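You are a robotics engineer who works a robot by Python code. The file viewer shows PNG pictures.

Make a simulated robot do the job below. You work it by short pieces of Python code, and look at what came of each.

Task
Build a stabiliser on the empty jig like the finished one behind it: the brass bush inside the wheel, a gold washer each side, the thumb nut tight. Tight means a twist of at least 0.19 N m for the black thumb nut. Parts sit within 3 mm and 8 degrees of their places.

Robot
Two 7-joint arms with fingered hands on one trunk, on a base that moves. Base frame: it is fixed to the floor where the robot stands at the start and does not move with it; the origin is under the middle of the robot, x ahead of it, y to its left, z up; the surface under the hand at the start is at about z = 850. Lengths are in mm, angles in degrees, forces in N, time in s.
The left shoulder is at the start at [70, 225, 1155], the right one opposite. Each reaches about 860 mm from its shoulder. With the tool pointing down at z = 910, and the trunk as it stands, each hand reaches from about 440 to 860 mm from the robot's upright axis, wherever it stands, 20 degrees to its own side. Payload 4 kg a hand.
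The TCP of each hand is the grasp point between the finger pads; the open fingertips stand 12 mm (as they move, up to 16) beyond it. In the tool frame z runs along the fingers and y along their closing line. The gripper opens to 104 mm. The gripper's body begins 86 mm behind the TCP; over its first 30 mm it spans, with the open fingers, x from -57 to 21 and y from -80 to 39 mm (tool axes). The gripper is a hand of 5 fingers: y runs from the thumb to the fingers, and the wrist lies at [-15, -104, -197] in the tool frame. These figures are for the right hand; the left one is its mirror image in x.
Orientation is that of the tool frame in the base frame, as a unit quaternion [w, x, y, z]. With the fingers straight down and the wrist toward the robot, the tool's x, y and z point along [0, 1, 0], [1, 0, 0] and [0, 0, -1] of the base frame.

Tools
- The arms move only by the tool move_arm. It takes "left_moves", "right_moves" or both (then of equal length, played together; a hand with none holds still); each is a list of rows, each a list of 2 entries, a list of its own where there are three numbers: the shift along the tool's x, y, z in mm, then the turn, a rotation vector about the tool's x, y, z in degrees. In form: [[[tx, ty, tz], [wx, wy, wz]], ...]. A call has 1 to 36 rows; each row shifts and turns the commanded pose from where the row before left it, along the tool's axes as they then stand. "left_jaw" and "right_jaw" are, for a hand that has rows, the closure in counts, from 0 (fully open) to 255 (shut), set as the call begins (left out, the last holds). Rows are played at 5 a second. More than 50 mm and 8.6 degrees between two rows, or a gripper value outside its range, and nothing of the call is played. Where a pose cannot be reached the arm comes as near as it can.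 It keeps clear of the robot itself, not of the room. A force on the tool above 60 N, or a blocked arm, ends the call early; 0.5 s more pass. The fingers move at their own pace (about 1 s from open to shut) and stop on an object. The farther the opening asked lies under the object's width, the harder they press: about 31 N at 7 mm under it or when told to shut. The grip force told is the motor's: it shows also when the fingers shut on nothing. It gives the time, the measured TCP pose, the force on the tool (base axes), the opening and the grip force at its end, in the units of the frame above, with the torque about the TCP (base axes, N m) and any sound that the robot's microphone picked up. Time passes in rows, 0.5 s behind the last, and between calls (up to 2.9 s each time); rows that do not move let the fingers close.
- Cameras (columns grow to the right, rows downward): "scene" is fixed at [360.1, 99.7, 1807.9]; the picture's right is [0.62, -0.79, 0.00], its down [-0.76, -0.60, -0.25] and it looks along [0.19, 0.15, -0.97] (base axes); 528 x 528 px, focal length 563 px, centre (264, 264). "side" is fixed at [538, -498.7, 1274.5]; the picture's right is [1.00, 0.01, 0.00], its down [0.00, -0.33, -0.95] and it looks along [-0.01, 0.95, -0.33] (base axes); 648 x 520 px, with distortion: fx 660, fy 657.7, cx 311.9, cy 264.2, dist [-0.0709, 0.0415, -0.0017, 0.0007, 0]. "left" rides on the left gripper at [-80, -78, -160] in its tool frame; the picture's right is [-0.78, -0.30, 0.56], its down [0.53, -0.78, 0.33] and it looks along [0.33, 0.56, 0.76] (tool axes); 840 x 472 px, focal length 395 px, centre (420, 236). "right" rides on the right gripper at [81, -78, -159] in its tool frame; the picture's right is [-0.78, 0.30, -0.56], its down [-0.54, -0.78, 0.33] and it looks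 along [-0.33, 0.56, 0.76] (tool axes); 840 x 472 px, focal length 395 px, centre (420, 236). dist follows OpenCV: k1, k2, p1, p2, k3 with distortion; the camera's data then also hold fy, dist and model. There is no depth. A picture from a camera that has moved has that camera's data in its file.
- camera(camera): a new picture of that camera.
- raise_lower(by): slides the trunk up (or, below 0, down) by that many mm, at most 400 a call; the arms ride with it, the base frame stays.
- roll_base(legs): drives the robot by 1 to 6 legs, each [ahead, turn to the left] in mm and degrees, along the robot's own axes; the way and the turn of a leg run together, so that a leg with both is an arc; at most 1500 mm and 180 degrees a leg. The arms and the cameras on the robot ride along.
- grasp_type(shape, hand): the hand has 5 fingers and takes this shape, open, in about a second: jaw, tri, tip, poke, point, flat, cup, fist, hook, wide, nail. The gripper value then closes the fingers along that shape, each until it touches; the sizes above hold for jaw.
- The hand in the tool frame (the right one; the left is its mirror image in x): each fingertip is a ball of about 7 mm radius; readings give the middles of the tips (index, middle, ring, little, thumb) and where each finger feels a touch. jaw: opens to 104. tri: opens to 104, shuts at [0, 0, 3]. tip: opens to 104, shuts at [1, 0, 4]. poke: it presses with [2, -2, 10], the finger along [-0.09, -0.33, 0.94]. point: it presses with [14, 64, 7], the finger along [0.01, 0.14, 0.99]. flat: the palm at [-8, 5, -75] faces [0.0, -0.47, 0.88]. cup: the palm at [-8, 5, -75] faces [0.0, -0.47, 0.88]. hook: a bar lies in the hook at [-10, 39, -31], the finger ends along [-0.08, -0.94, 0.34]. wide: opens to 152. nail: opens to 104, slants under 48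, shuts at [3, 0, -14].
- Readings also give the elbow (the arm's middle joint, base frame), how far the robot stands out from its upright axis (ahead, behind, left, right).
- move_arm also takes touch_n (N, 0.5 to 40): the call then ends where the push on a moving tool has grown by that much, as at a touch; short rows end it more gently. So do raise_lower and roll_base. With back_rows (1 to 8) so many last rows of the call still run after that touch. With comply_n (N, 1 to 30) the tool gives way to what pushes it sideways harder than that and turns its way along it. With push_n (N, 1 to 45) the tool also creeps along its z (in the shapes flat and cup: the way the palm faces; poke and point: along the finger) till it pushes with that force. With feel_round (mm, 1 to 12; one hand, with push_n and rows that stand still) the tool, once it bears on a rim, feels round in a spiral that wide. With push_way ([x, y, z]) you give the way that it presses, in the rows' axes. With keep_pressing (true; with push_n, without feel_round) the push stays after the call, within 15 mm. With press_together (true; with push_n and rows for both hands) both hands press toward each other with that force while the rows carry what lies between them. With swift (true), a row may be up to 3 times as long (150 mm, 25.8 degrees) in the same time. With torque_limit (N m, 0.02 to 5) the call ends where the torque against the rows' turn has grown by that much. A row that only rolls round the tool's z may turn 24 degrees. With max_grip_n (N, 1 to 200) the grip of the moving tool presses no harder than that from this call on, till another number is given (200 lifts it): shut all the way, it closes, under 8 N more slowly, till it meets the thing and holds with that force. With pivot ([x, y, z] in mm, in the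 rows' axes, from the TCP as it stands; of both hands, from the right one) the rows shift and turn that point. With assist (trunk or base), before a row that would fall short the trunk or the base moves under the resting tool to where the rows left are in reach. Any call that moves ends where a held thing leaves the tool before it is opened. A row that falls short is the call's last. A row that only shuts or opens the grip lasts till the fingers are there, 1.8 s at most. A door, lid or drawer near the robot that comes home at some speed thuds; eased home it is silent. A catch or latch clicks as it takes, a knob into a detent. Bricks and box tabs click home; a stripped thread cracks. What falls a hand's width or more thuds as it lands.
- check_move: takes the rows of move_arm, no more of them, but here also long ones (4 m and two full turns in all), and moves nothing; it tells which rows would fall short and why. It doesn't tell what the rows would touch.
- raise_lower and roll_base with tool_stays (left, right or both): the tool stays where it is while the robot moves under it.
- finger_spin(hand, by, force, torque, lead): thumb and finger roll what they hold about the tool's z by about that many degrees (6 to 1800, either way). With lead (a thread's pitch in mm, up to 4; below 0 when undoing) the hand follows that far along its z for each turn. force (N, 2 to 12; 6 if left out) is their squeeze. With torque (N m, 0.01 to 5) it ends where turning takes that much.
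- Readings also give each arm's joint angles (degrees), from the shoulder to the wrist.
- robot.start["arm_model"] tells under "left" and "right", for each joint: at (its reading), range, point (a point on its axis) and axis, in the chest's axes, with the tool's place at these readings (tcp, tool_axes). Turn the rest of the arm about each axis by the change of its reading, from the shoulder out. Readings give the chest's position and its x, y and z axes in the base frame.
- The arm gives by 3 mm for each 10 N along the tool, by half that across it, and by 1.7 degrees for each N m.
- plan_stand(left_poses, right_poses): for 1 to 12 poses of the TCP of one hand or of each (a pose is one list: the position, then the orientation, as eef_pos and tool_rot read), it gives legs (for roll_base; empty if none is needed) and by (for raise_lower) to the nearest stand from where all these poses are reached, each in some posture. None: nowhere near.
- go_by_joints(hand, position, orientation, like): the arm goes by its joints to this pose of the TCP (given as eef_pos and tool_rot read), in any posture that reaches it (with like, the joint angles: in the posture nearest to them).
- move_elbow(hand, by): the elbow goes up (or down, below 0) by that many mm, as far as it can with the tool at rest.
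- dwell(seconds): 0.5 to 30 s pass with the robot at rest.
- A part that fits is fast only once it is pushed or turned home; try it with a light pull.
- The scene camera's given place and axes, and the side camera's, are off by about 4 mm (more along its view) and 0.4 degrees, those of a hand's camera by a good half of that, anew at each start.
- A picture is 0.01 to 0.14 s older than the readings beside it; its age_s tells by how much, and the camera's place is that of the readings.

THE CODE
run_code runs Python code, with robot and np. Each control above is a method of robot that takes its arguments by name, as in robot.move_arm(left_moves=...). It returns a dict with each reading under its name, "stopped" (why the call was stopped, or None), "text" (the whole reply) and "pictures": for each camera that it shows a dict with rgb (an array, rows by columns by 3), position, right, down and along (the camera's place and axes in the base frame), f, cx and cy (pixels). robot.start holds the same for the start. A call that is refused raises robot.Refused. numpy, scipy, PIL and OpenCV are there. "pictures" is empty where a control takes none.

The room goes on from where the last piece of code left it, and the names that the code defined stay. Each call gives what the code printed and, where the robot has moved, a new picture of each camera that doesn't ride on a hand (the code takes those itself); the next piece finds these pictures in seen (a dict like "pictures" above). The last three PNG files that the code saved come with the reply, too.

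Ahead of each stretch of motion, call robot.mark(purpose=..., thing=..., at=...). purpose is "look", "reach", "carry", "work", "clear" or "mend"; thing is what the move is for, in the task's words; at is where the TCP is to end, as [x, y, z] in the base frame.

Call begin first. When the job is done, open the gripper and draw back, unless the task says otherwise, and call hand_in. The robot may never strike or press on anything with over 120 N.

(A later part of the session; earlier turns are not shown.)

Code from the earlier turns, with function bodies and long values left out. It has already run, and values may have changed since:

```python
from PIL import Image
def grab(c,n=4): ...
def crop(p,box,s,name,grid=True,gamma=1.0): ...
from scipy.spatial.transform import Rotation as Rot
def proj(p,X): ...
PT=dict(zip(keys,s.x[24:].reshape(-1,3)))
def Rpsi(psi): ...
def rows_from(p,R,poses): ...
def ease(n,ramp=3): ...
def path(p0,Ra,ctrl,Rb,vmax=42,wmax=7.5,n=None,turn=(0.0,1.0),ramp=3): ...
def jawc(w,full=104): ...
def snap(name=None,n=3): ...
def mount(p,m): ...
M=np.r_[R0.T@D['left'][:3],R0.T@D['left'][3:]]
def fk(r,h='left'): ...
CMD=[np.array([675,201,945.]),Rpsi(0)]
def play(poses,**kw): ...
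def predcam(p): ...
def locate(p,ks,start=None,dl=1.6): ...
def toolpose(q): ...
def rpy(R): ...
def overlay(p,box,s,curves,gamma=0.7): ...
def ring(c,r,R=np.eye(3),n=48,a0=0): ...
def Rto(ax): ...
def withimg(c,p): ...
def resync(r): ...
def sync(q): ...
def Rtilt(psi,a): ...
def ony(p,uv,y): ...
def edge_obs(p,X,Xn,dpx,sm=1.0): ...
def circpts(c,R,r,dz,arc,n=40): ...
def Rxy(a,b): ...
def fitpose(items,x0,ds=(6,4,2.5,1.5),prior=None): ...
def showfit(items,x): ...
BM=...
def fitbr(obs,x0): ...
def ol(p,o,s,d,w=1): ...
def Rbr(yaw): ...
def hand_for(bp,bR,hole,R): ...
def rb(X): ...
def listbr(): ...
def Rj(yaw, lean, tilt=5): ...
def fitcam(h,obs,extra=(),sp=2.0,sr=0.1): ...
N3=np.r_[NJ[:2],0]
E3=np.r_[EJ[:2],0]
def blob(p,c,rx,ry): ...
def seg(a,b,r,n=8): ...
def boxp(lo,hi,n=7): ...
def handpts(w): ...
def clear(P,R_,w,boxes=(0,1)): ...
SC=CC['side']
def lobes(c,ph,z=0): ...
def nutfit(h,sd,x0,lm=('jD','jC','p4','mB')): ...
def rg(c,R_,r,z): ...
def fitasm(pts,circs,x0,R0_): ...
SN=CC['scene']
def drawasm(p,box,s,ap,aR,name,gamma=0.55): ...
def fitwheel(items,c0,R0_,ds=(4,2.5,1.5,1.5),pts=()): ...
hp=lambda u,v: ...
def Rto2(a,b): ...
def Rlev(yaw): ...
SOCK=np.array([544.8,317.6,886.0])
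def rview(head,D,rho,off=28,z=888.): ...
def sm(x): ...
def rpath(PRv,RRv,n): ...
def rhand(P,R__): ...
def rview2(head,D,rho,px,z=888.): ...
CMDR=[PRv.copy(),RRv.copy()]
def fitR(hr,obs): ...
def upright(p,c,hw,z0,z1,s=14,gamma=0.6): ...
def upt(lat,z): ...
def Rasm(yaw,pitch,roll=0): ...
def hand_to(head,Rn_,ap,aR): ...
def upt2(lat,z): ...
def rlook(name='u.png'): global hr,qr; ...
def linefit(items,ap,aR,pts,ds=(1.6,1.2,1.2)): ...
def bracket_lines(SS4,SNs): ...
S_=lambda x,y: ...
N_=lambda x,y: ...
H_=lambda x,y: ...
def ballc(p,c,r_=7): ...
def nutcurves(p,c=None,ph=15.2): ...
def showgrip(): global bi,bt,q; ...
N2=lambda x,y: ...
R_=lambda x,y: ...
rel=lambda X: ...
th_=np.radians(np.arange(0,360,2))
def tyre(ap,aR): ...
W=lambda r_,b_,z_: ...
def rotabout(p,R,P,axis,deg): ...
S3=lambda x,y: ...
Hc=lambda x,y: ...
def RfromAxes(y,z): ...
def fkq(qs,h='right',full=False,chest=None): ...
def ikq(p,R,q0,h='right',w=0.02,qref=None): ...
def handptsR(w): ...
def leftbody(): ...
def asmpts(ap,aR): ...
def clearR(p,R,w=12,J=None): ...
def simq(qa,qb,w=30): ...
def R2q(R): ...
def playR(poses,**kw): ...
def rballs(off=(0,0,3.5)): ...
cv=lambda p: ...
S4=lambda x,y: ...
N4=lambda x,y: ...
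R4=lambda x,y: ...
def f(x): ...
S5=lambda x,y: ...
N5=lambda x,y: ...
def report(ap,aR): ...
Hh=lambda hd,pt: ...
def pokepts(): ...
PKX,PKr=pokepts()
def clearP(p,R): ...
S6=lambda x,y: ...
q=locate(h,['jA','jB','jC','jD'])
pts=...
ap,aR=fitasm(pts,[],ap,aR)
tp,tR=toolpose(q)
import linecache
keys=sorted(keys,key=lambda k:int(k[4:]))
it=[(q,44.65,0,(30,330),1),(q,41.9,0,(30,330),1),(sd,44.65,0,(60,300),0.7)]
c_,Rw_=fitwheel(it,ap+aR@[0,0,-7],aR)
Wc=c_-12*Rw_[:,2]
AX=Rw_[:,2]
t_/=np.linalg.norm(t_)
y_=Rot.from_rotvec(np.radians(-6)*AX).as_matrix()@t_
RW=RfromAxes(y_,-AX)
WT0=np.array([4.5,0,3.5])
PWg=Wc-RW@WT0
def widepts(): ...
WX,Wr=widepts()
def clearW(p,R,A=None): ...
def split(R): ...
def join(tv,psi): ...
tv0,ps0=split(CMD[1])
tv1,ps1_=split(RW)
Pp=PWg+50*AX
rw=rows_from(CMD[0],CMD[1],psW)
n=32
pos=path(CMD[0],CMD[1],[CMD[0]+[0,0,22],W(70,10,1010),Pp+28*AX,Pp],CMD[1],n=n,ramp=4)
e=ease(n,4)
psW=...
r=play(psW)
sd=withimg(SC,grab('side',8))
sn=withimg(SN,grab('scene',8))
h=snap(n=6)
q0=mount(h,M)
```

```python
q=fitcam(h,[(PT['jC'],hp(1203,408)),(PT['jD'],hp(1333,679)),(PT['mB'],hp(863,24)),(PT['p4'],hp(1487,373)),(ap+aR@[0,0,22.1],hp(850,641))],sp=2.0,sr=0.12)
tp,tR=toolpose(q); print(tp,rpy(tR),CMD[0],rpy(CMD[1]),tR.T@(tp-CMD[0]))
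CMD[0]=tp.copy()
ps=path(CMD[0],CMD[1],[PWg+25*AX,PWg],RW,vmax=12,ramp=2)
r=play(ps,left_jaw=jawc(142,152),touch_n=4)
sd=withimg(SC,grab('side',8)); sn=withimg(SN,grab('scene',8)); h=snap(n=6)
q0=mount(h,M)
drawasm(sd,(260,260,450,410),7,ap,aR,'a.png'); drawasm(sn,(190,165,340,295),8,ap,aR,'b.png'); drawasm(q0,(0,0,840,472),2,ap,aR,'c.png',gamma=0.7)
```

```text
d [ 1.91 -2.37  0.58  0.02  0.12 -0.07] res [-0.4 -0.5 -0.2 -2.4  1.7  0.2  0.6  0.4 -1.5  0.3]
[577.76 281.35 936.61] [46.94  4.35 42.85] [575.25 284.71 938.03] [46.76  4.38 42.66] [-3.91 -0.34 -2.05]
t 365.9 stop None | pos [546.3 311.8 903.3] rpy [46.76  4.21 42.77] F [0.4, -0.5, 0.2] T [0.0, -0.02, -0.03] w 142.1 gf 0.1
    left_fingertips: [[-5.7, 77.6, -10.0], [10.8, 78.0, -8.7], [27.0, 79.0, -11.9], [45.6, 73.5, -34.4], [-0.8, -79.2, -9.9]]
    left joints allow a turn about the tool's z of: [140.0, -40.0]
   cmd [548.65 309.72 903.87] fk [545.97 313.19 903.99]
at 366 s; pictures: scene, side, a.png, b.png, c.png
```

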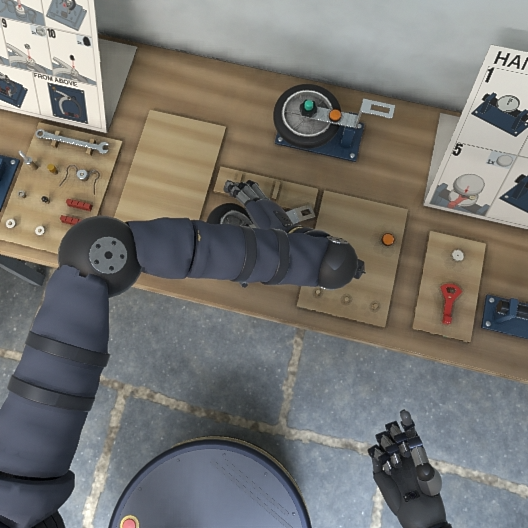

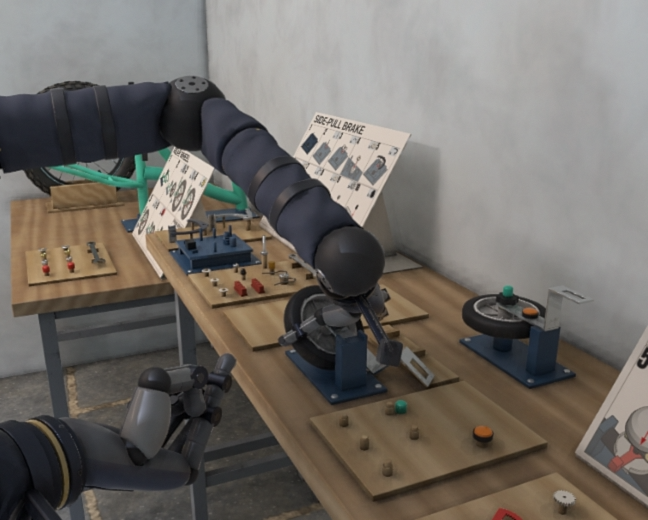

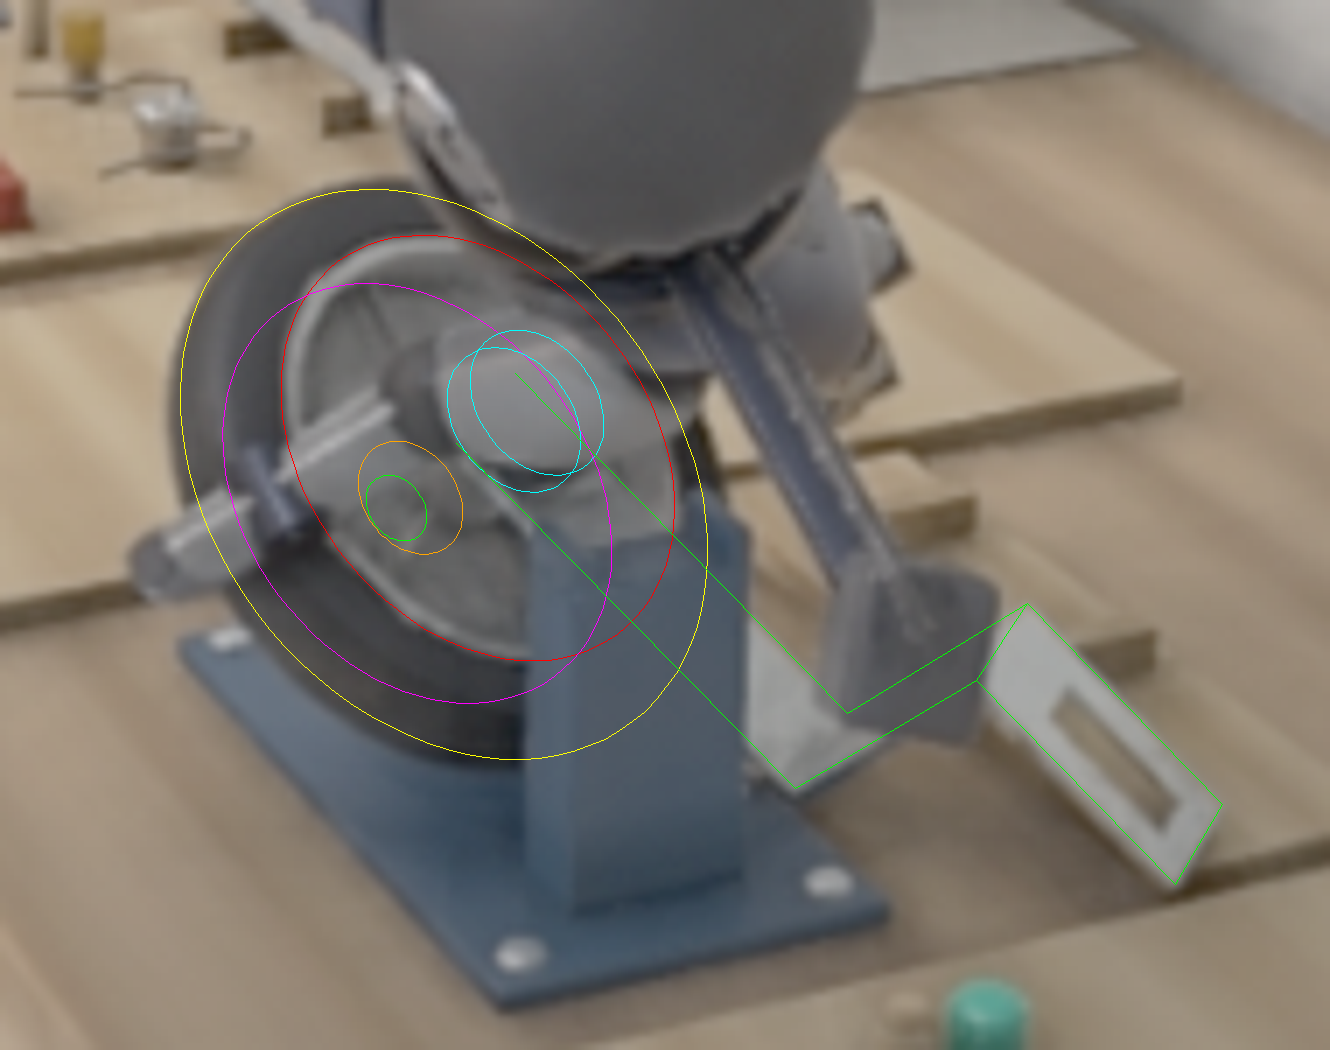

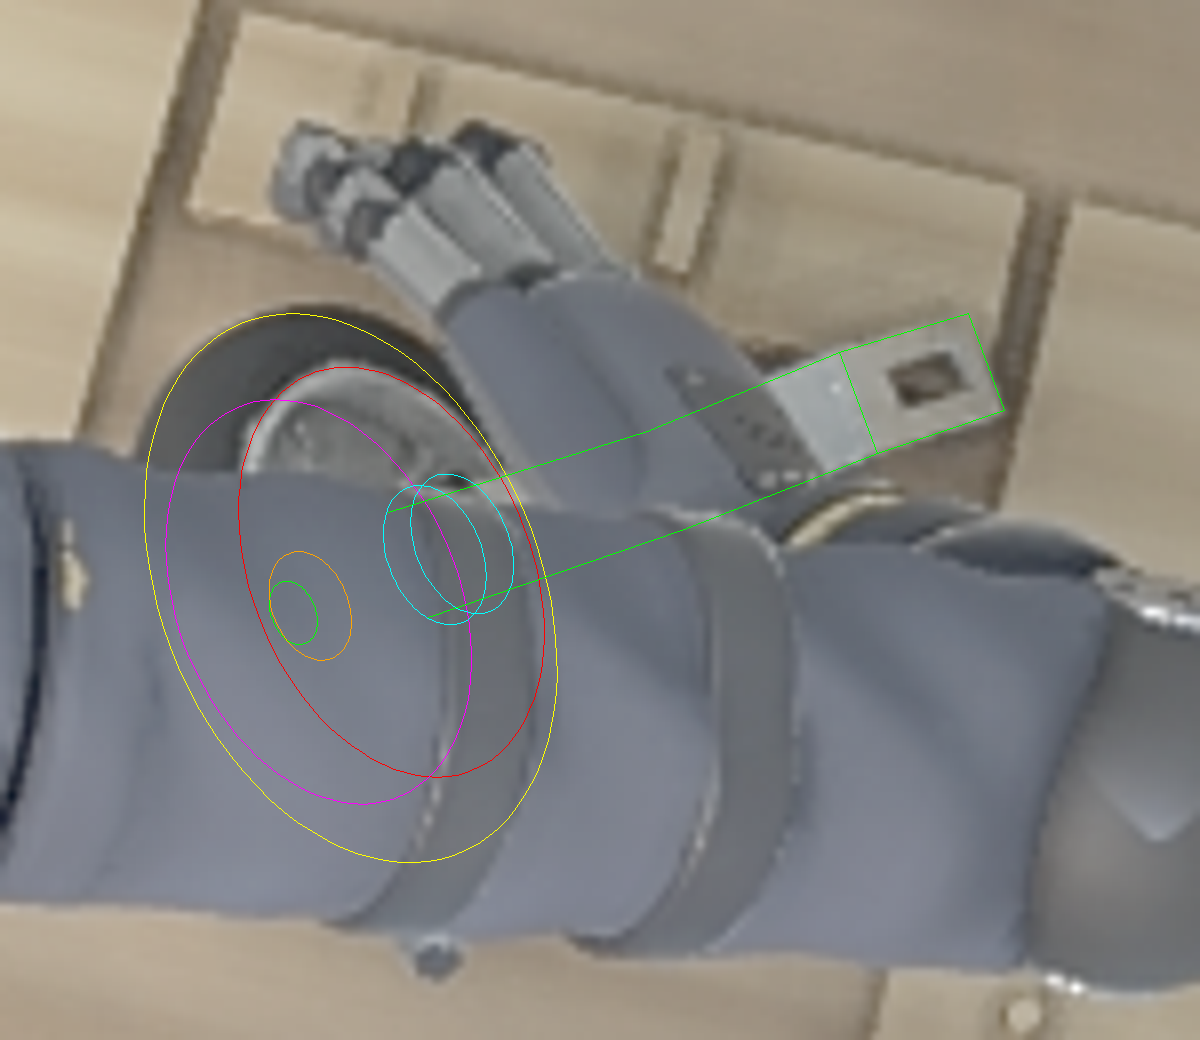

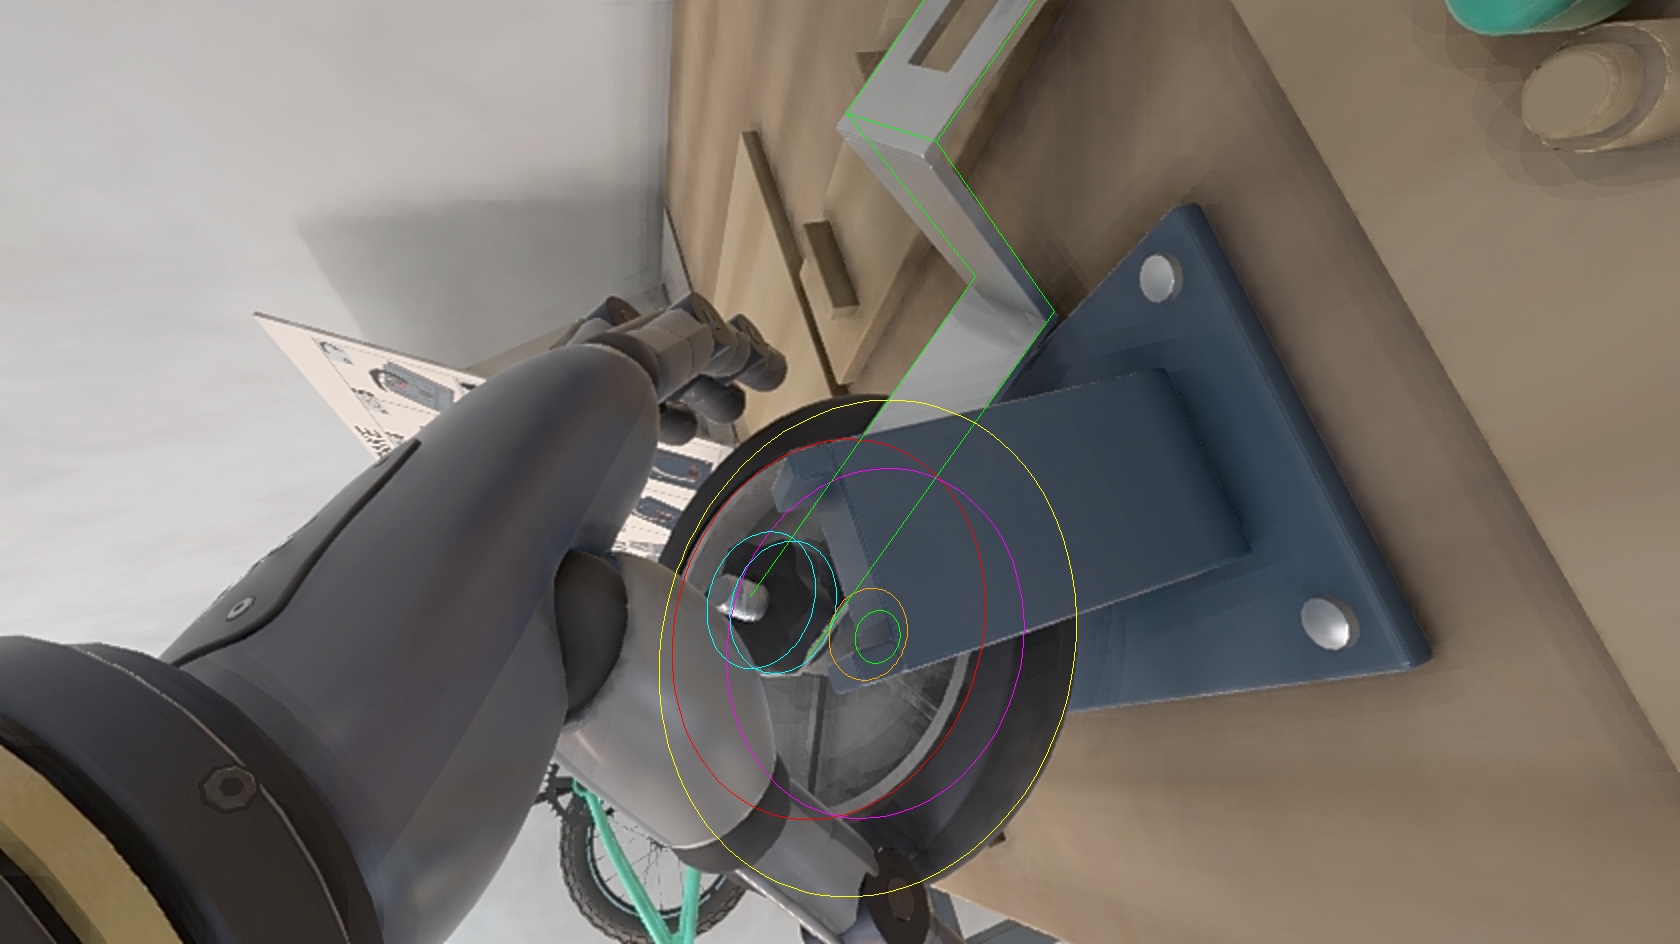

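```python
q=fitcam(h,[(PT['jC'],hp(1161,277)),(PT['jD'],hp(1331,622)),(PT['p4'],hp(1570,98)),(ap+aR@BM['tBL'],hp(836,125)),(ap+aR@BM['tFL'],hp(927,156))],sp=2.0,sr=0.12)
tp,tR=toolpose(q); print(tp,rpy(tR),CMD[0],'wheel in tool',tR.T@(Wc-tp))
CMD[0]=tp.copy()
Pc=Wc-RW@np.array([4.5,0,2.5]); print(RW.T@(Pc-CMD[0]))
assert np.linalg.norm(Pc-CMD[0])<5
r=play([(Pc,RW)]*4,left_jaw=255,max_grip_n=30)
sd=withimg(SC,grab('side',8)); sn=withimg(SN,grab('scene',8)); h=snap(n=6)
q0=mount(h,M)
drawasm(sd,(260,260,450,410),7,ap,aR,'a.png'); drawasm(sn,(190,165,340,295),8,ap,aR,'b.png'); Image.fromarray((255*(h['rgb']/255.)**0.7).astype(np.uint8)).resize((1680,944),Image.BICUBIC).save('c.png')
```

```text
d [ 1.3  -2.33 -1.19  0.13  0.05 -0.09] res [-0.9  0.8 -1.5 -1.2  1.   0.   1.3  0.8 -0.4 -0.4]
[548.75 309.84 903.29] [46.92  4.27 42.75] [548.65 309.72 903.87] wheel in tool [ 4.9  -0.19  3.11]
[ 0.4 -0.2  0.6]
t 368.4 stop None | pos [546.4 311.7 905.8] rpy [46.69  4.47 42.71] F [-0.7, -2.5, 5.8] T [-0.11, 0.05, -0.02] w 108.5 gf 30.2
    left_mean force: [-1.12, -1.89, 4.68]
    left_fingertips: [[-6.7, 64.8, 0.6], [11.8, 63.6, 3.2], [28.0, 59.1, 0.1], [42.9, 52.0, -16.3], [-1.0, -69.4, -1.8]]
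    left_touch: [[-6.0, 58.9, -11.2], [11.1, 59.7, 3.8], [25.7, 53.3, -0.2], -, [-1.2, -60.7, -11.8]]
    left joints allow a turn about the tool's z of: [140.0, -40.0]
   cmd [548.11 310.22 903.19] fk [545.4  310.87 906.04]
at 368 s; pictures: scene, side, a.png, b.png, c.png
```

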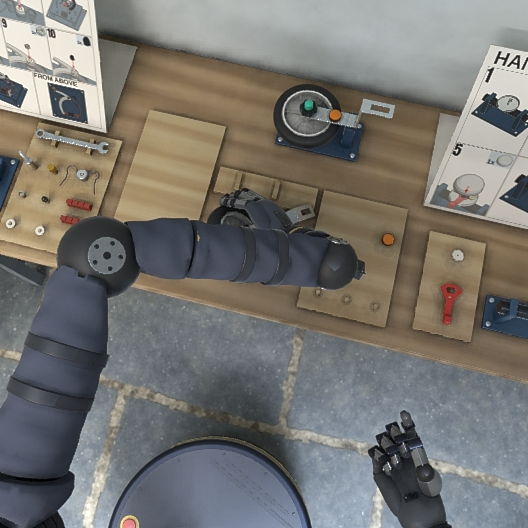

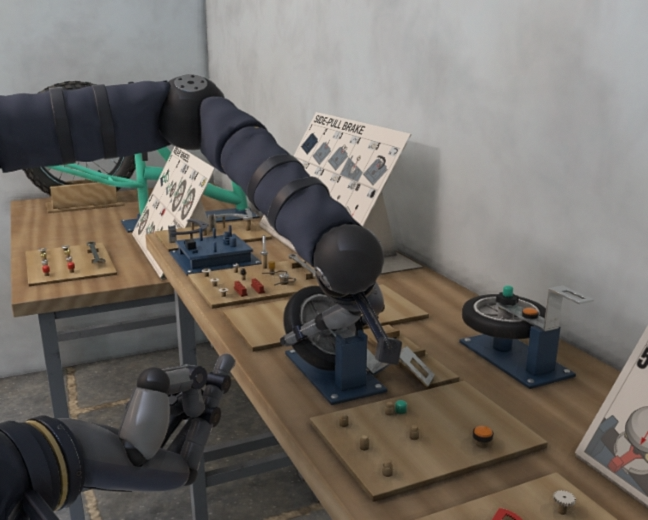

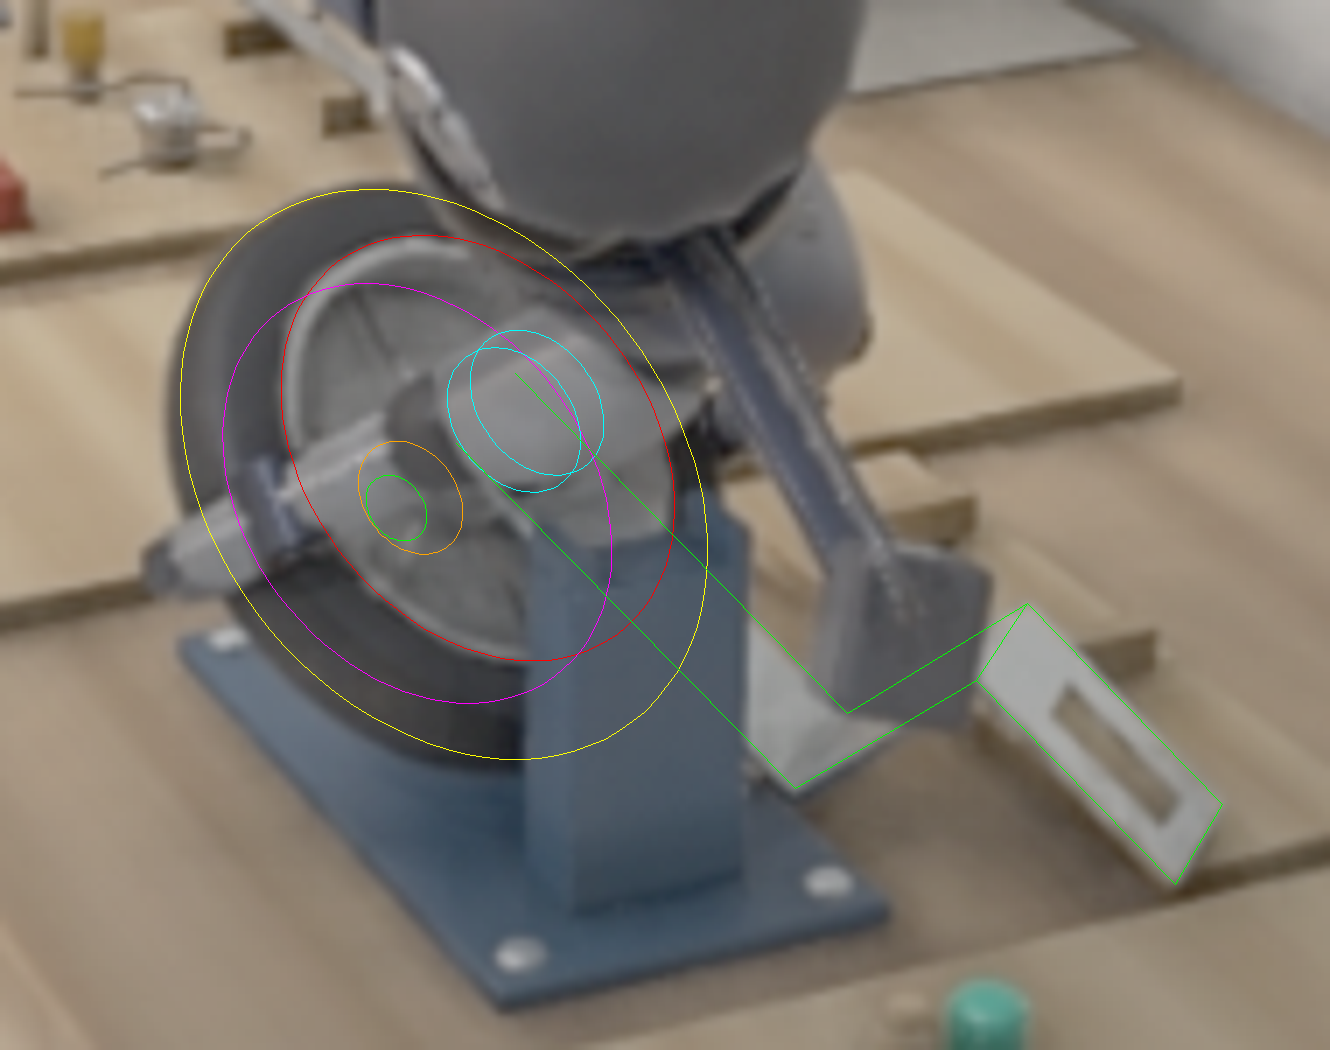

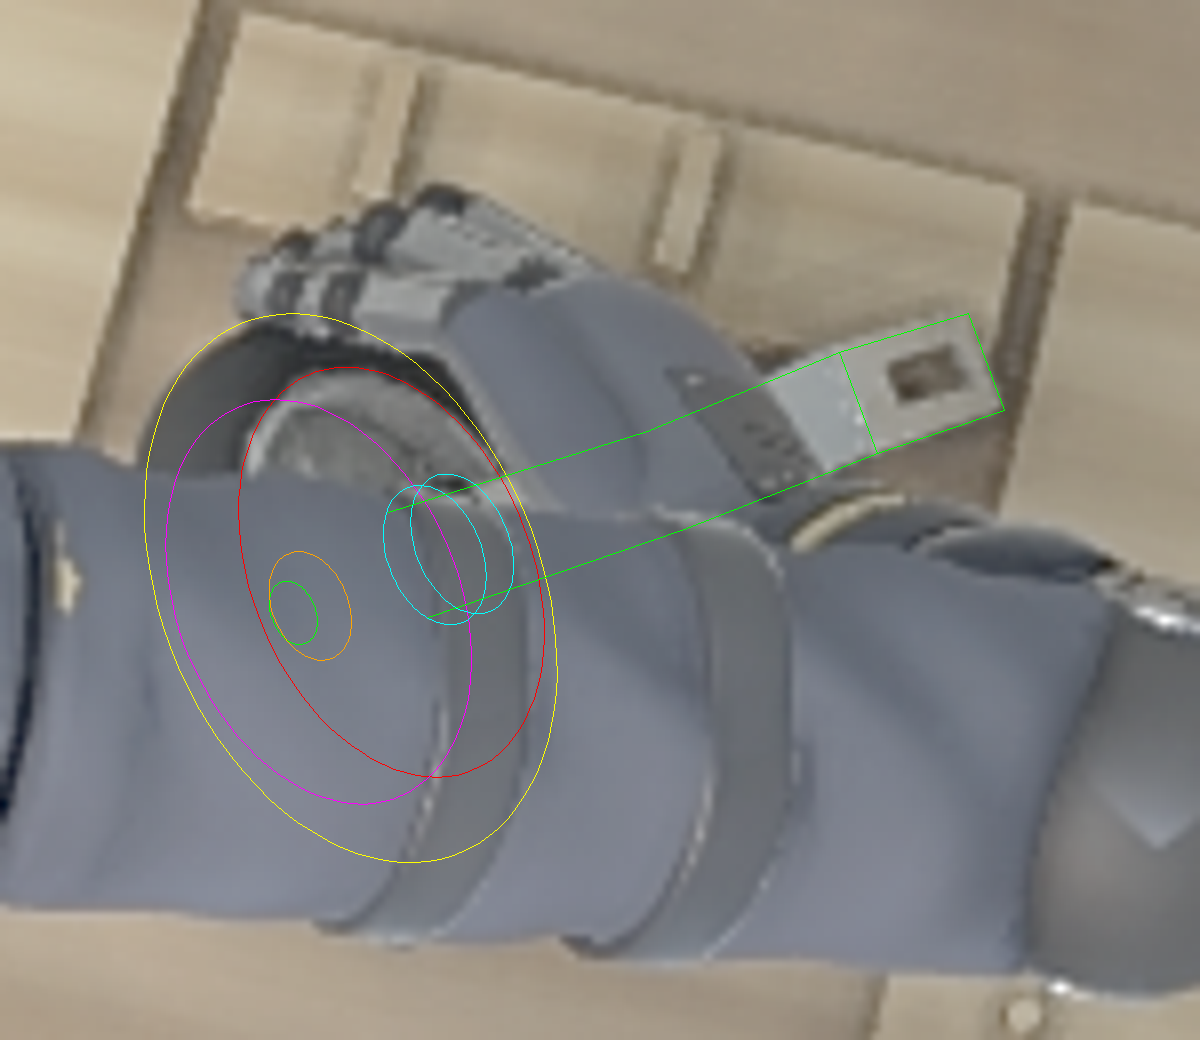

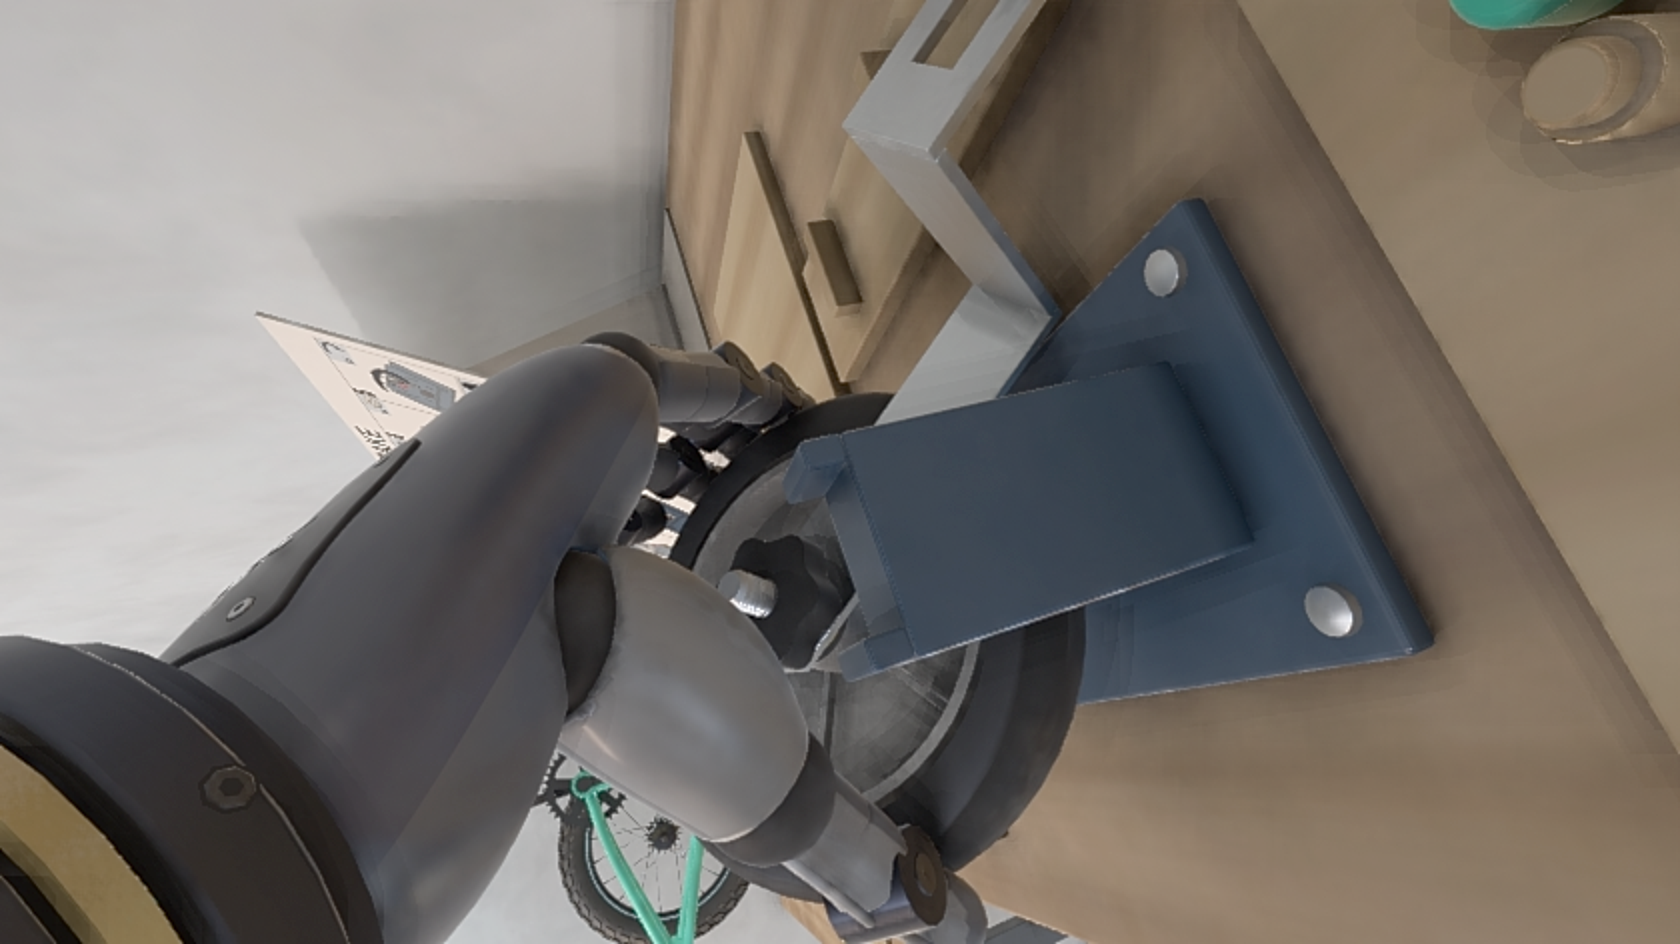

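```python
q=fitcam(h,[(PT['jC'],hp(1165,272)),(PT['jD'],hp(1333,610)),(PT['p4'],hp(1568,88))],sp=2.0,sr=0.12)
tp,tR=toolpose(q); print(tp,rpy(tR))
WT_=tR.T@(Wc-tp); AT=tR.T@aR; print('wheel in tool',WT_)
e0=Rot.from_matrix(aR).as_euler('ZYX',degrees=True); print(e0)
n=26; uu=ease(n,4); psL=[]; asms=[]
Cend=np.r_[SOCK[:2],919.0]
for u_ in uu:
    roll=e0[2]*(1-sm(u_/0.36)); pitch=e0[1]*(1-sm((u_-0.04)/0.52))-2.5*sm((u_-0.7)/0.3)
    yw=e0[0]+(-59-e0[0])*sm((u_-0.42)/0.58)
    c__=Wc+(Cend-Wc)*np.array([sm(u_/0.5),sm(u_/0.5),1-(1-np.clip(u_/0.22,0,1))**2])+[0,0,5*np.sin(np.pi*u_)]
    A=Rasm(yw,pitch,roll); R2=A@AT.T
    psL.append((c__-R2@WT_,R2)); asms.append((c__+A@[0,0,19],A))
def clearA(a,A):
    Y=asmpts(a,A); Yr=np.stack([(Y-SOCK)@E3,(Y-SOCK)@N3,Y[:,2]],1)
    dpil=np.linalg.norm(np.maximum(np.maximum(np.array([70,-17.3,850])-Yr,Yr-np.array([87.5,17.3,923.7])),0),axis=1).min()
    hd=a+np.stack([7.5*np.cos(th_),7.5*np.sin(th_),np.full(len(th_),-39.3)],1)@A.T
    return int(dpil),int(Y[:,2].min()),round(hd[:,2].min()-886,1)
print([clearA(*x) for x in asms]); print([clearW(*p_)[:2] for p_ in psL][::3])
# the fingers' closing pushed the hand back by ~3 mm from its command: rows start from the command
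rowsL=rows_from(CMD[0],CMD[1],psL); print(max(np.linalg.norm(x[1]) for x in rowsL),rowsL[0])
print(robot.check_move(left_moves=rowsL)['text'][:300],rpy(psL[-1][1]))
```

```text
d [ 1.86 -3.36 -1.3   0.12  0.01 -0.22] res [-0.4  0.4 -0.4 -1.7  0.5  0.1]
[548.11 308.66 905.84] [46.8   4.26 42.43]
wheel in tool [3.41 1.23 5.1 ]
[-15.6   43.54  20.93]
[(19, 854, np.float64(0.5)), (18, 857, np.float64(2.9)), (18, 861, np.float64(6.4)), (17, 867, np.float64(10.2)), (15, 874, np.float64(13.0)), (13, 880, np.float64(14.6)), (11, 885, np.float64(15.0)), (9, 890, np.float64(15.2)), (8, 895, np.float64(15.6)), (8, 900, np.float64(16.1)), (8, 904, np.float64(16.6)), (8, 908, np.float64(17.1)), (9, 911, np.float64(17.5)), (9, 912, np.float64(17.6)), (9, 912, np.float64(17.5)), (9, 912, np.float64(17.3)), (9, 912, np.float64(16.9)), (9, 911, np.float64(16.5)), (9, 910, np.float64(16.0)), (8, 909, np.float64(15.3)), (9, 908, np.float64(14.6)), (8, 907, np.float64(13.9)), (8, 906, np.float64(13.3)), (8, 906, np.float64(12.8)), (8, 905, np.float64(12.5)), (8, 905, np.float64(12.4))]
[[20, 21], [32, 30], [47, 37], [56, 44], [61, 54], [74, 55], [74, 53], [61, 52], [58, 51]]
6.359742709307824 [[1.7868616987353578, -1.3277482520055943, -3.2514408166960043], [-0.2209643511969343, 0.05712047733068317, 0.07086316512470063]]
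every row is in reach
left fingertips at the last pose, as now bent (base frame): [[608.0, 317.0, 925.0], [605.0, 334.0, 921.0], [598.0, 350.0, 924.0], [590.0, 365.0, 939.0], [474.0, 310.0, 926.0]] [-2.76 -0.35  5.27]
at 368 s; pictures: scene, side
```

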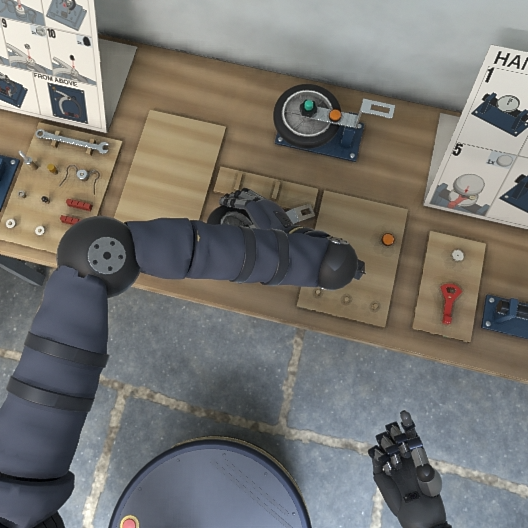

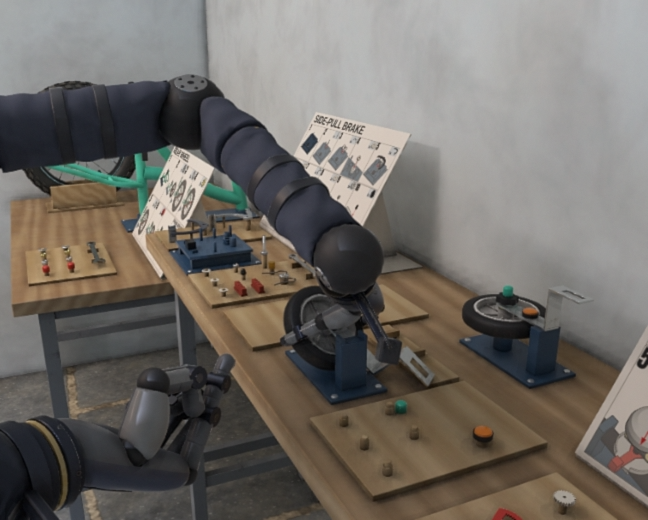

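```python
robot.mark(purpose="mend",thing="wheel",at=[float(v) for v in psL[-1][0]])
r=play(psL+[psL[-1]]*2); print(r['left_joint angles'])
sd=withimg(SC,grab('side',10)); sn=withimg(SN,grab('scene',10)); h=snap(n=6); hr=grab('right',4)
a1,A1=asms[-1]
drawasm(sd,(260,260,420,400),8,a1,A1,'a.png'); drawasm(sn,(190,190,340,295),8,a1,A1,'b.png'); drawasm(mount(h,M),(0,0,840,472),2,a1,A1,'c.png',gamma=0.7)
```

```text
t 374.5 stop None | pos [542.8 316.1 924.7] rpy [-2.85 -0.11  5.19] F [-0.5, 0.4, -3.5] T [0.06, 0.0, 0.01] w 107.5 gf 29.8
    left_mean force: [-0.32, 0.27, -3.41]
    left_fingertips: [[-5.9, 64.8, -0.2], [11.0, 63.2, 2.9], [26.3, 57.7, 0.7], [42.8, 53.0, -16.8], [-1.0, -69.4, -1.8]]
    left_touch: [[-6.5, 57.8, -9.7], [9.4, 59.3, 3.2], [26.2, 53.9, 0.1], -, [-2.2, -60.4, -10.5]]
    left joints allow a turn about the tool's z of: [200.0, -130.0]
   cmd [543.83 314.33 924.25] fk [542.38 316.26 923.72]
[101.6, 69.4, -111.9, 113.9, 57.5, -54.6, 63.0]
at 374 s; pictures: scene, side, a.png, b.png, c.png
```

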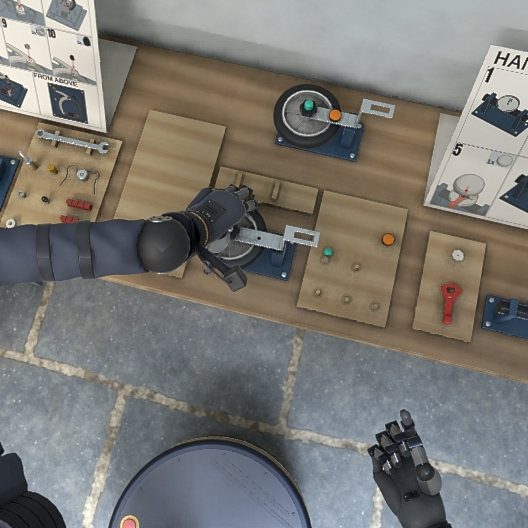

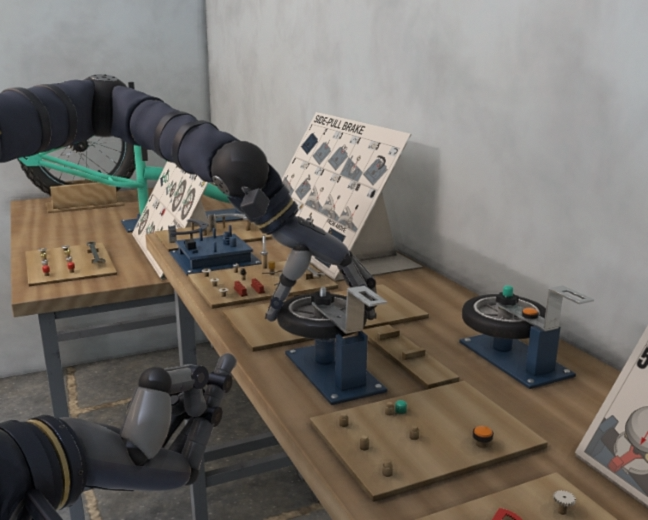

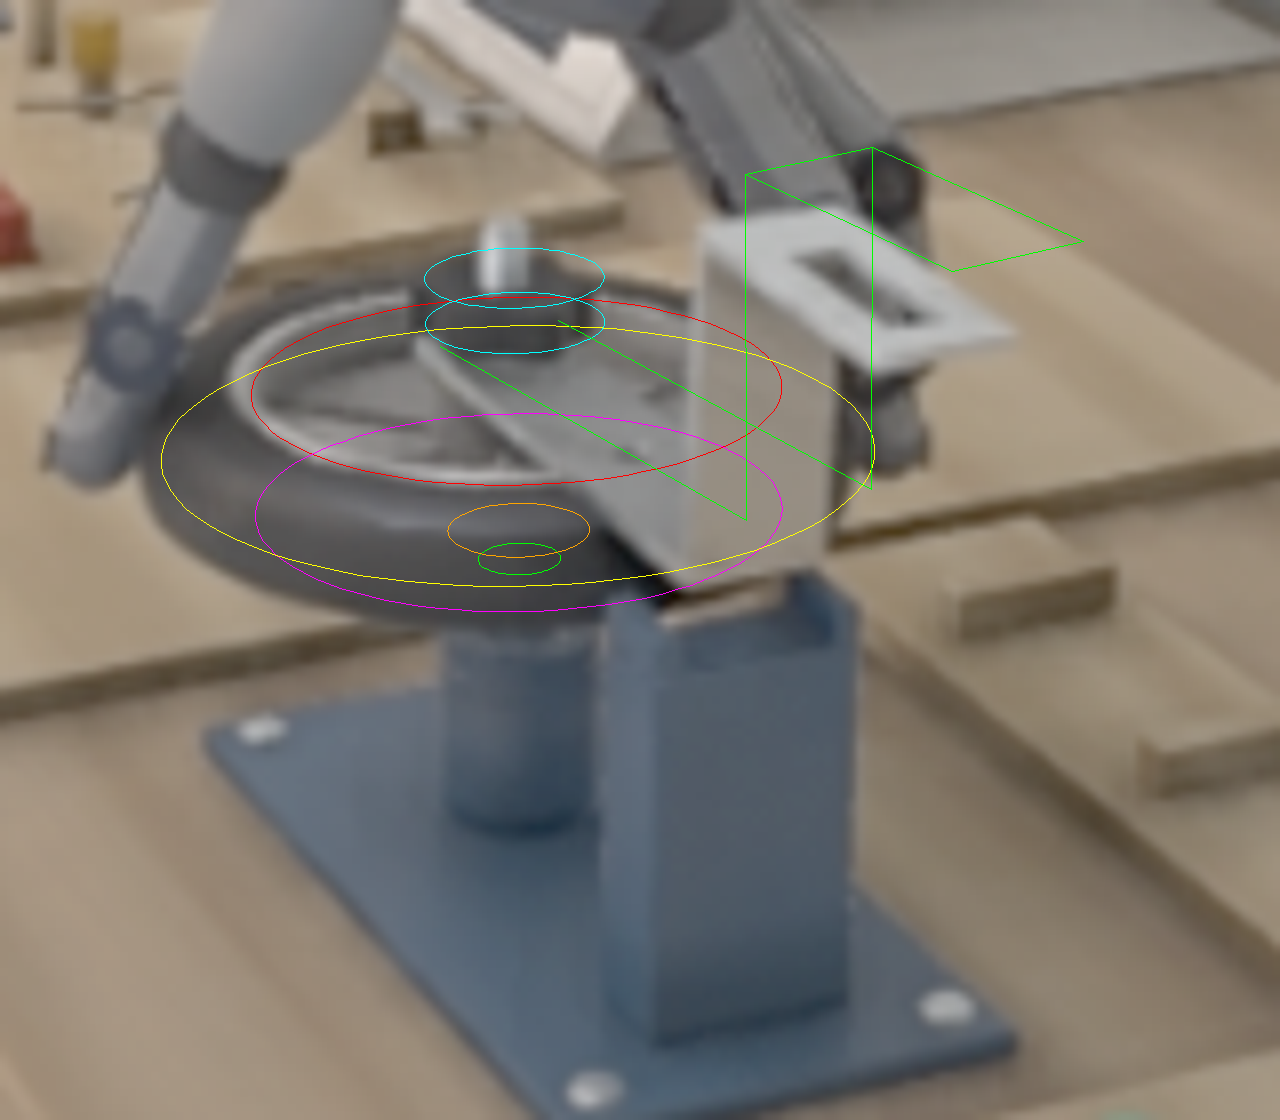

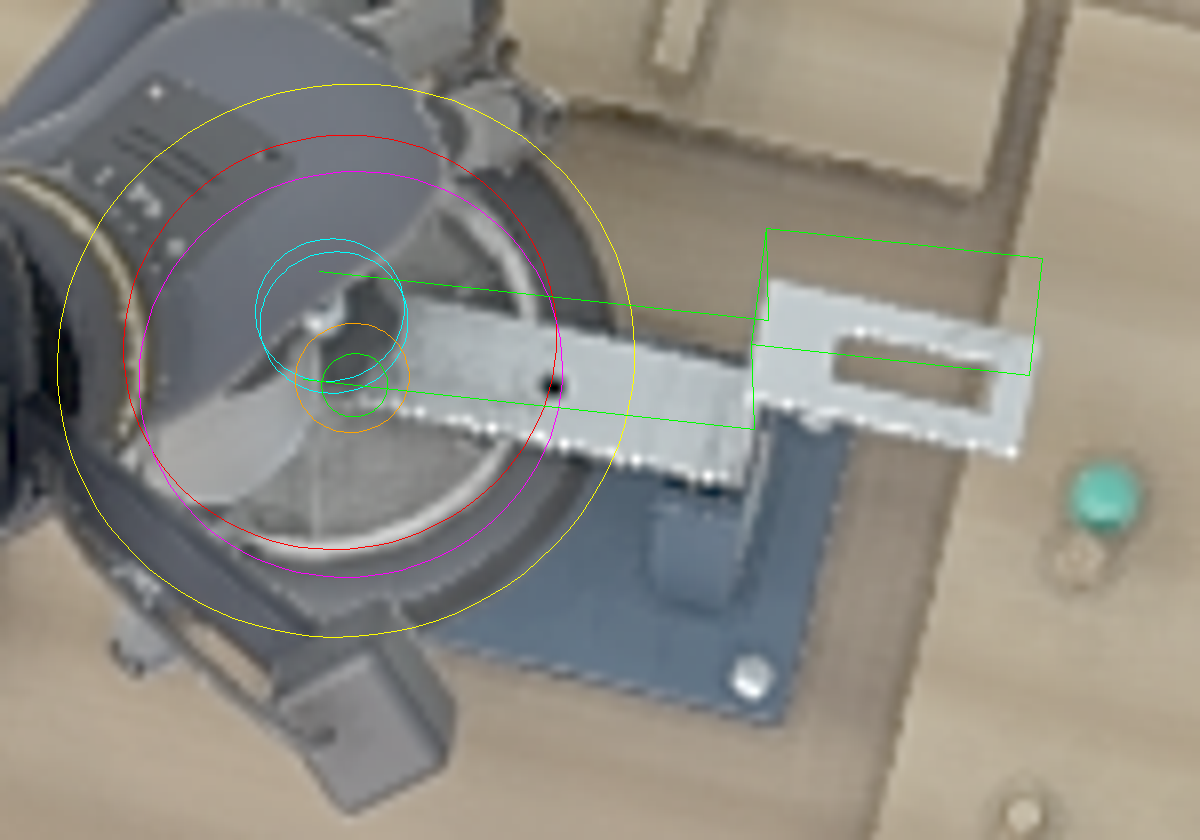

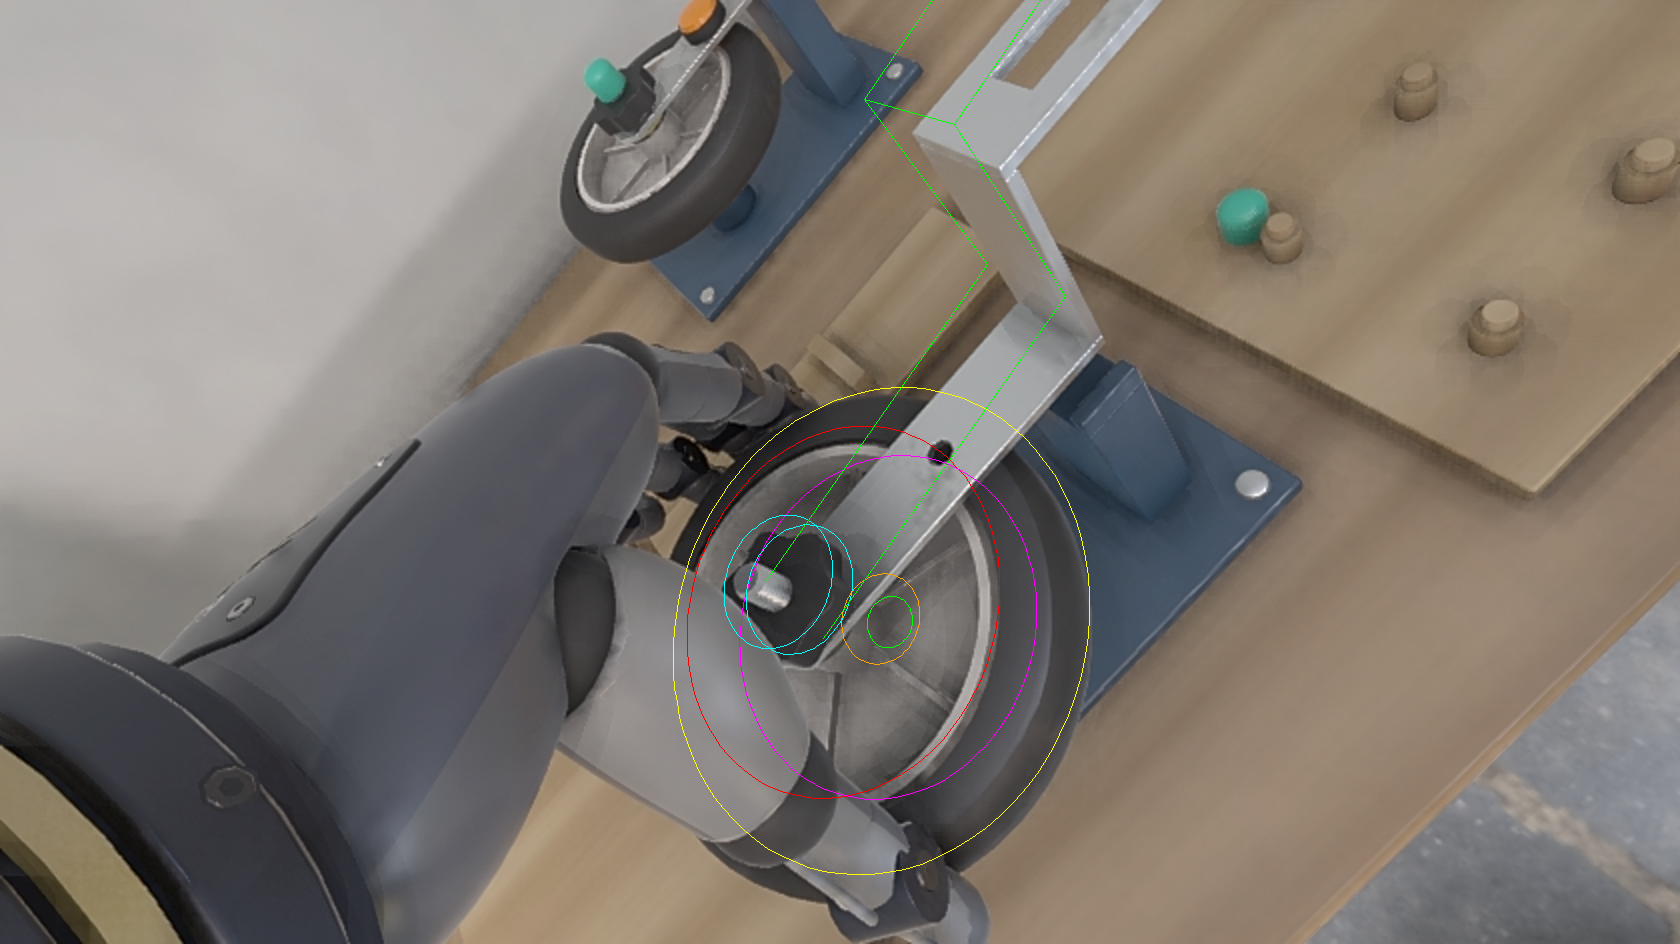

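```python
q0=mount(h,M)
q=fitcam(h,[(PT['jD'],hp(1252,484)),(PT['mB'],hp(707,295)),(PT['mD'],hp(894,71)),(PT['p1'],hp(1499,313)),(PT['p2'],hp(1653,153)),(PT['p3'],hp(1418,74)),(PT['p4'],hp(1281,224))],sp=2.0,sr=0.12)
q=locate(h,['jD','mB','mD','p1','p2','p3','p4'],start=q)
tp,tR=toolpose(q); print(tp,rpy(tR))
crop(sd,(300,275,400,345),14,'a.png',gamma=0.7); crop(sn,(220,210,330,280),12,'b.png',gamma=0.8); crop(h,(350,40,600,340),4,'c.png',gamma=0.7)
```

```text
d [-0.05 -0.34 -0.09 -0.04  0.05 -0.08] res [-0.1 -0.2  0.  -0.1  0.4  0.  -0.2  0.3  1.1 -1.  -0.7  0.3  0.   0.2]
   jD [ 0.03 -0.11] 0.06;   mB [-0.2  -0.15] 0.11;mD fail
   p1 [ 0.27 -0.57] 0.06;   p2 [ 0.26 -0.11] 0.1;   p3 [ 0.58 -0.61] 0.08;   p4 [ 0.73 -0.13] 0.11;
  d [-0.32 -0.42 -0.54  0.01  0.01 -0.07] res 0.7048561303834049 tcp [541.92 318.69 923.88] cmd [543.83 314.33 924.25]
[541.49 318.09 923.4 ] [-2.86 -0.1   5.09]
at 374 s; pictures: a.png, b.png, c.png
```

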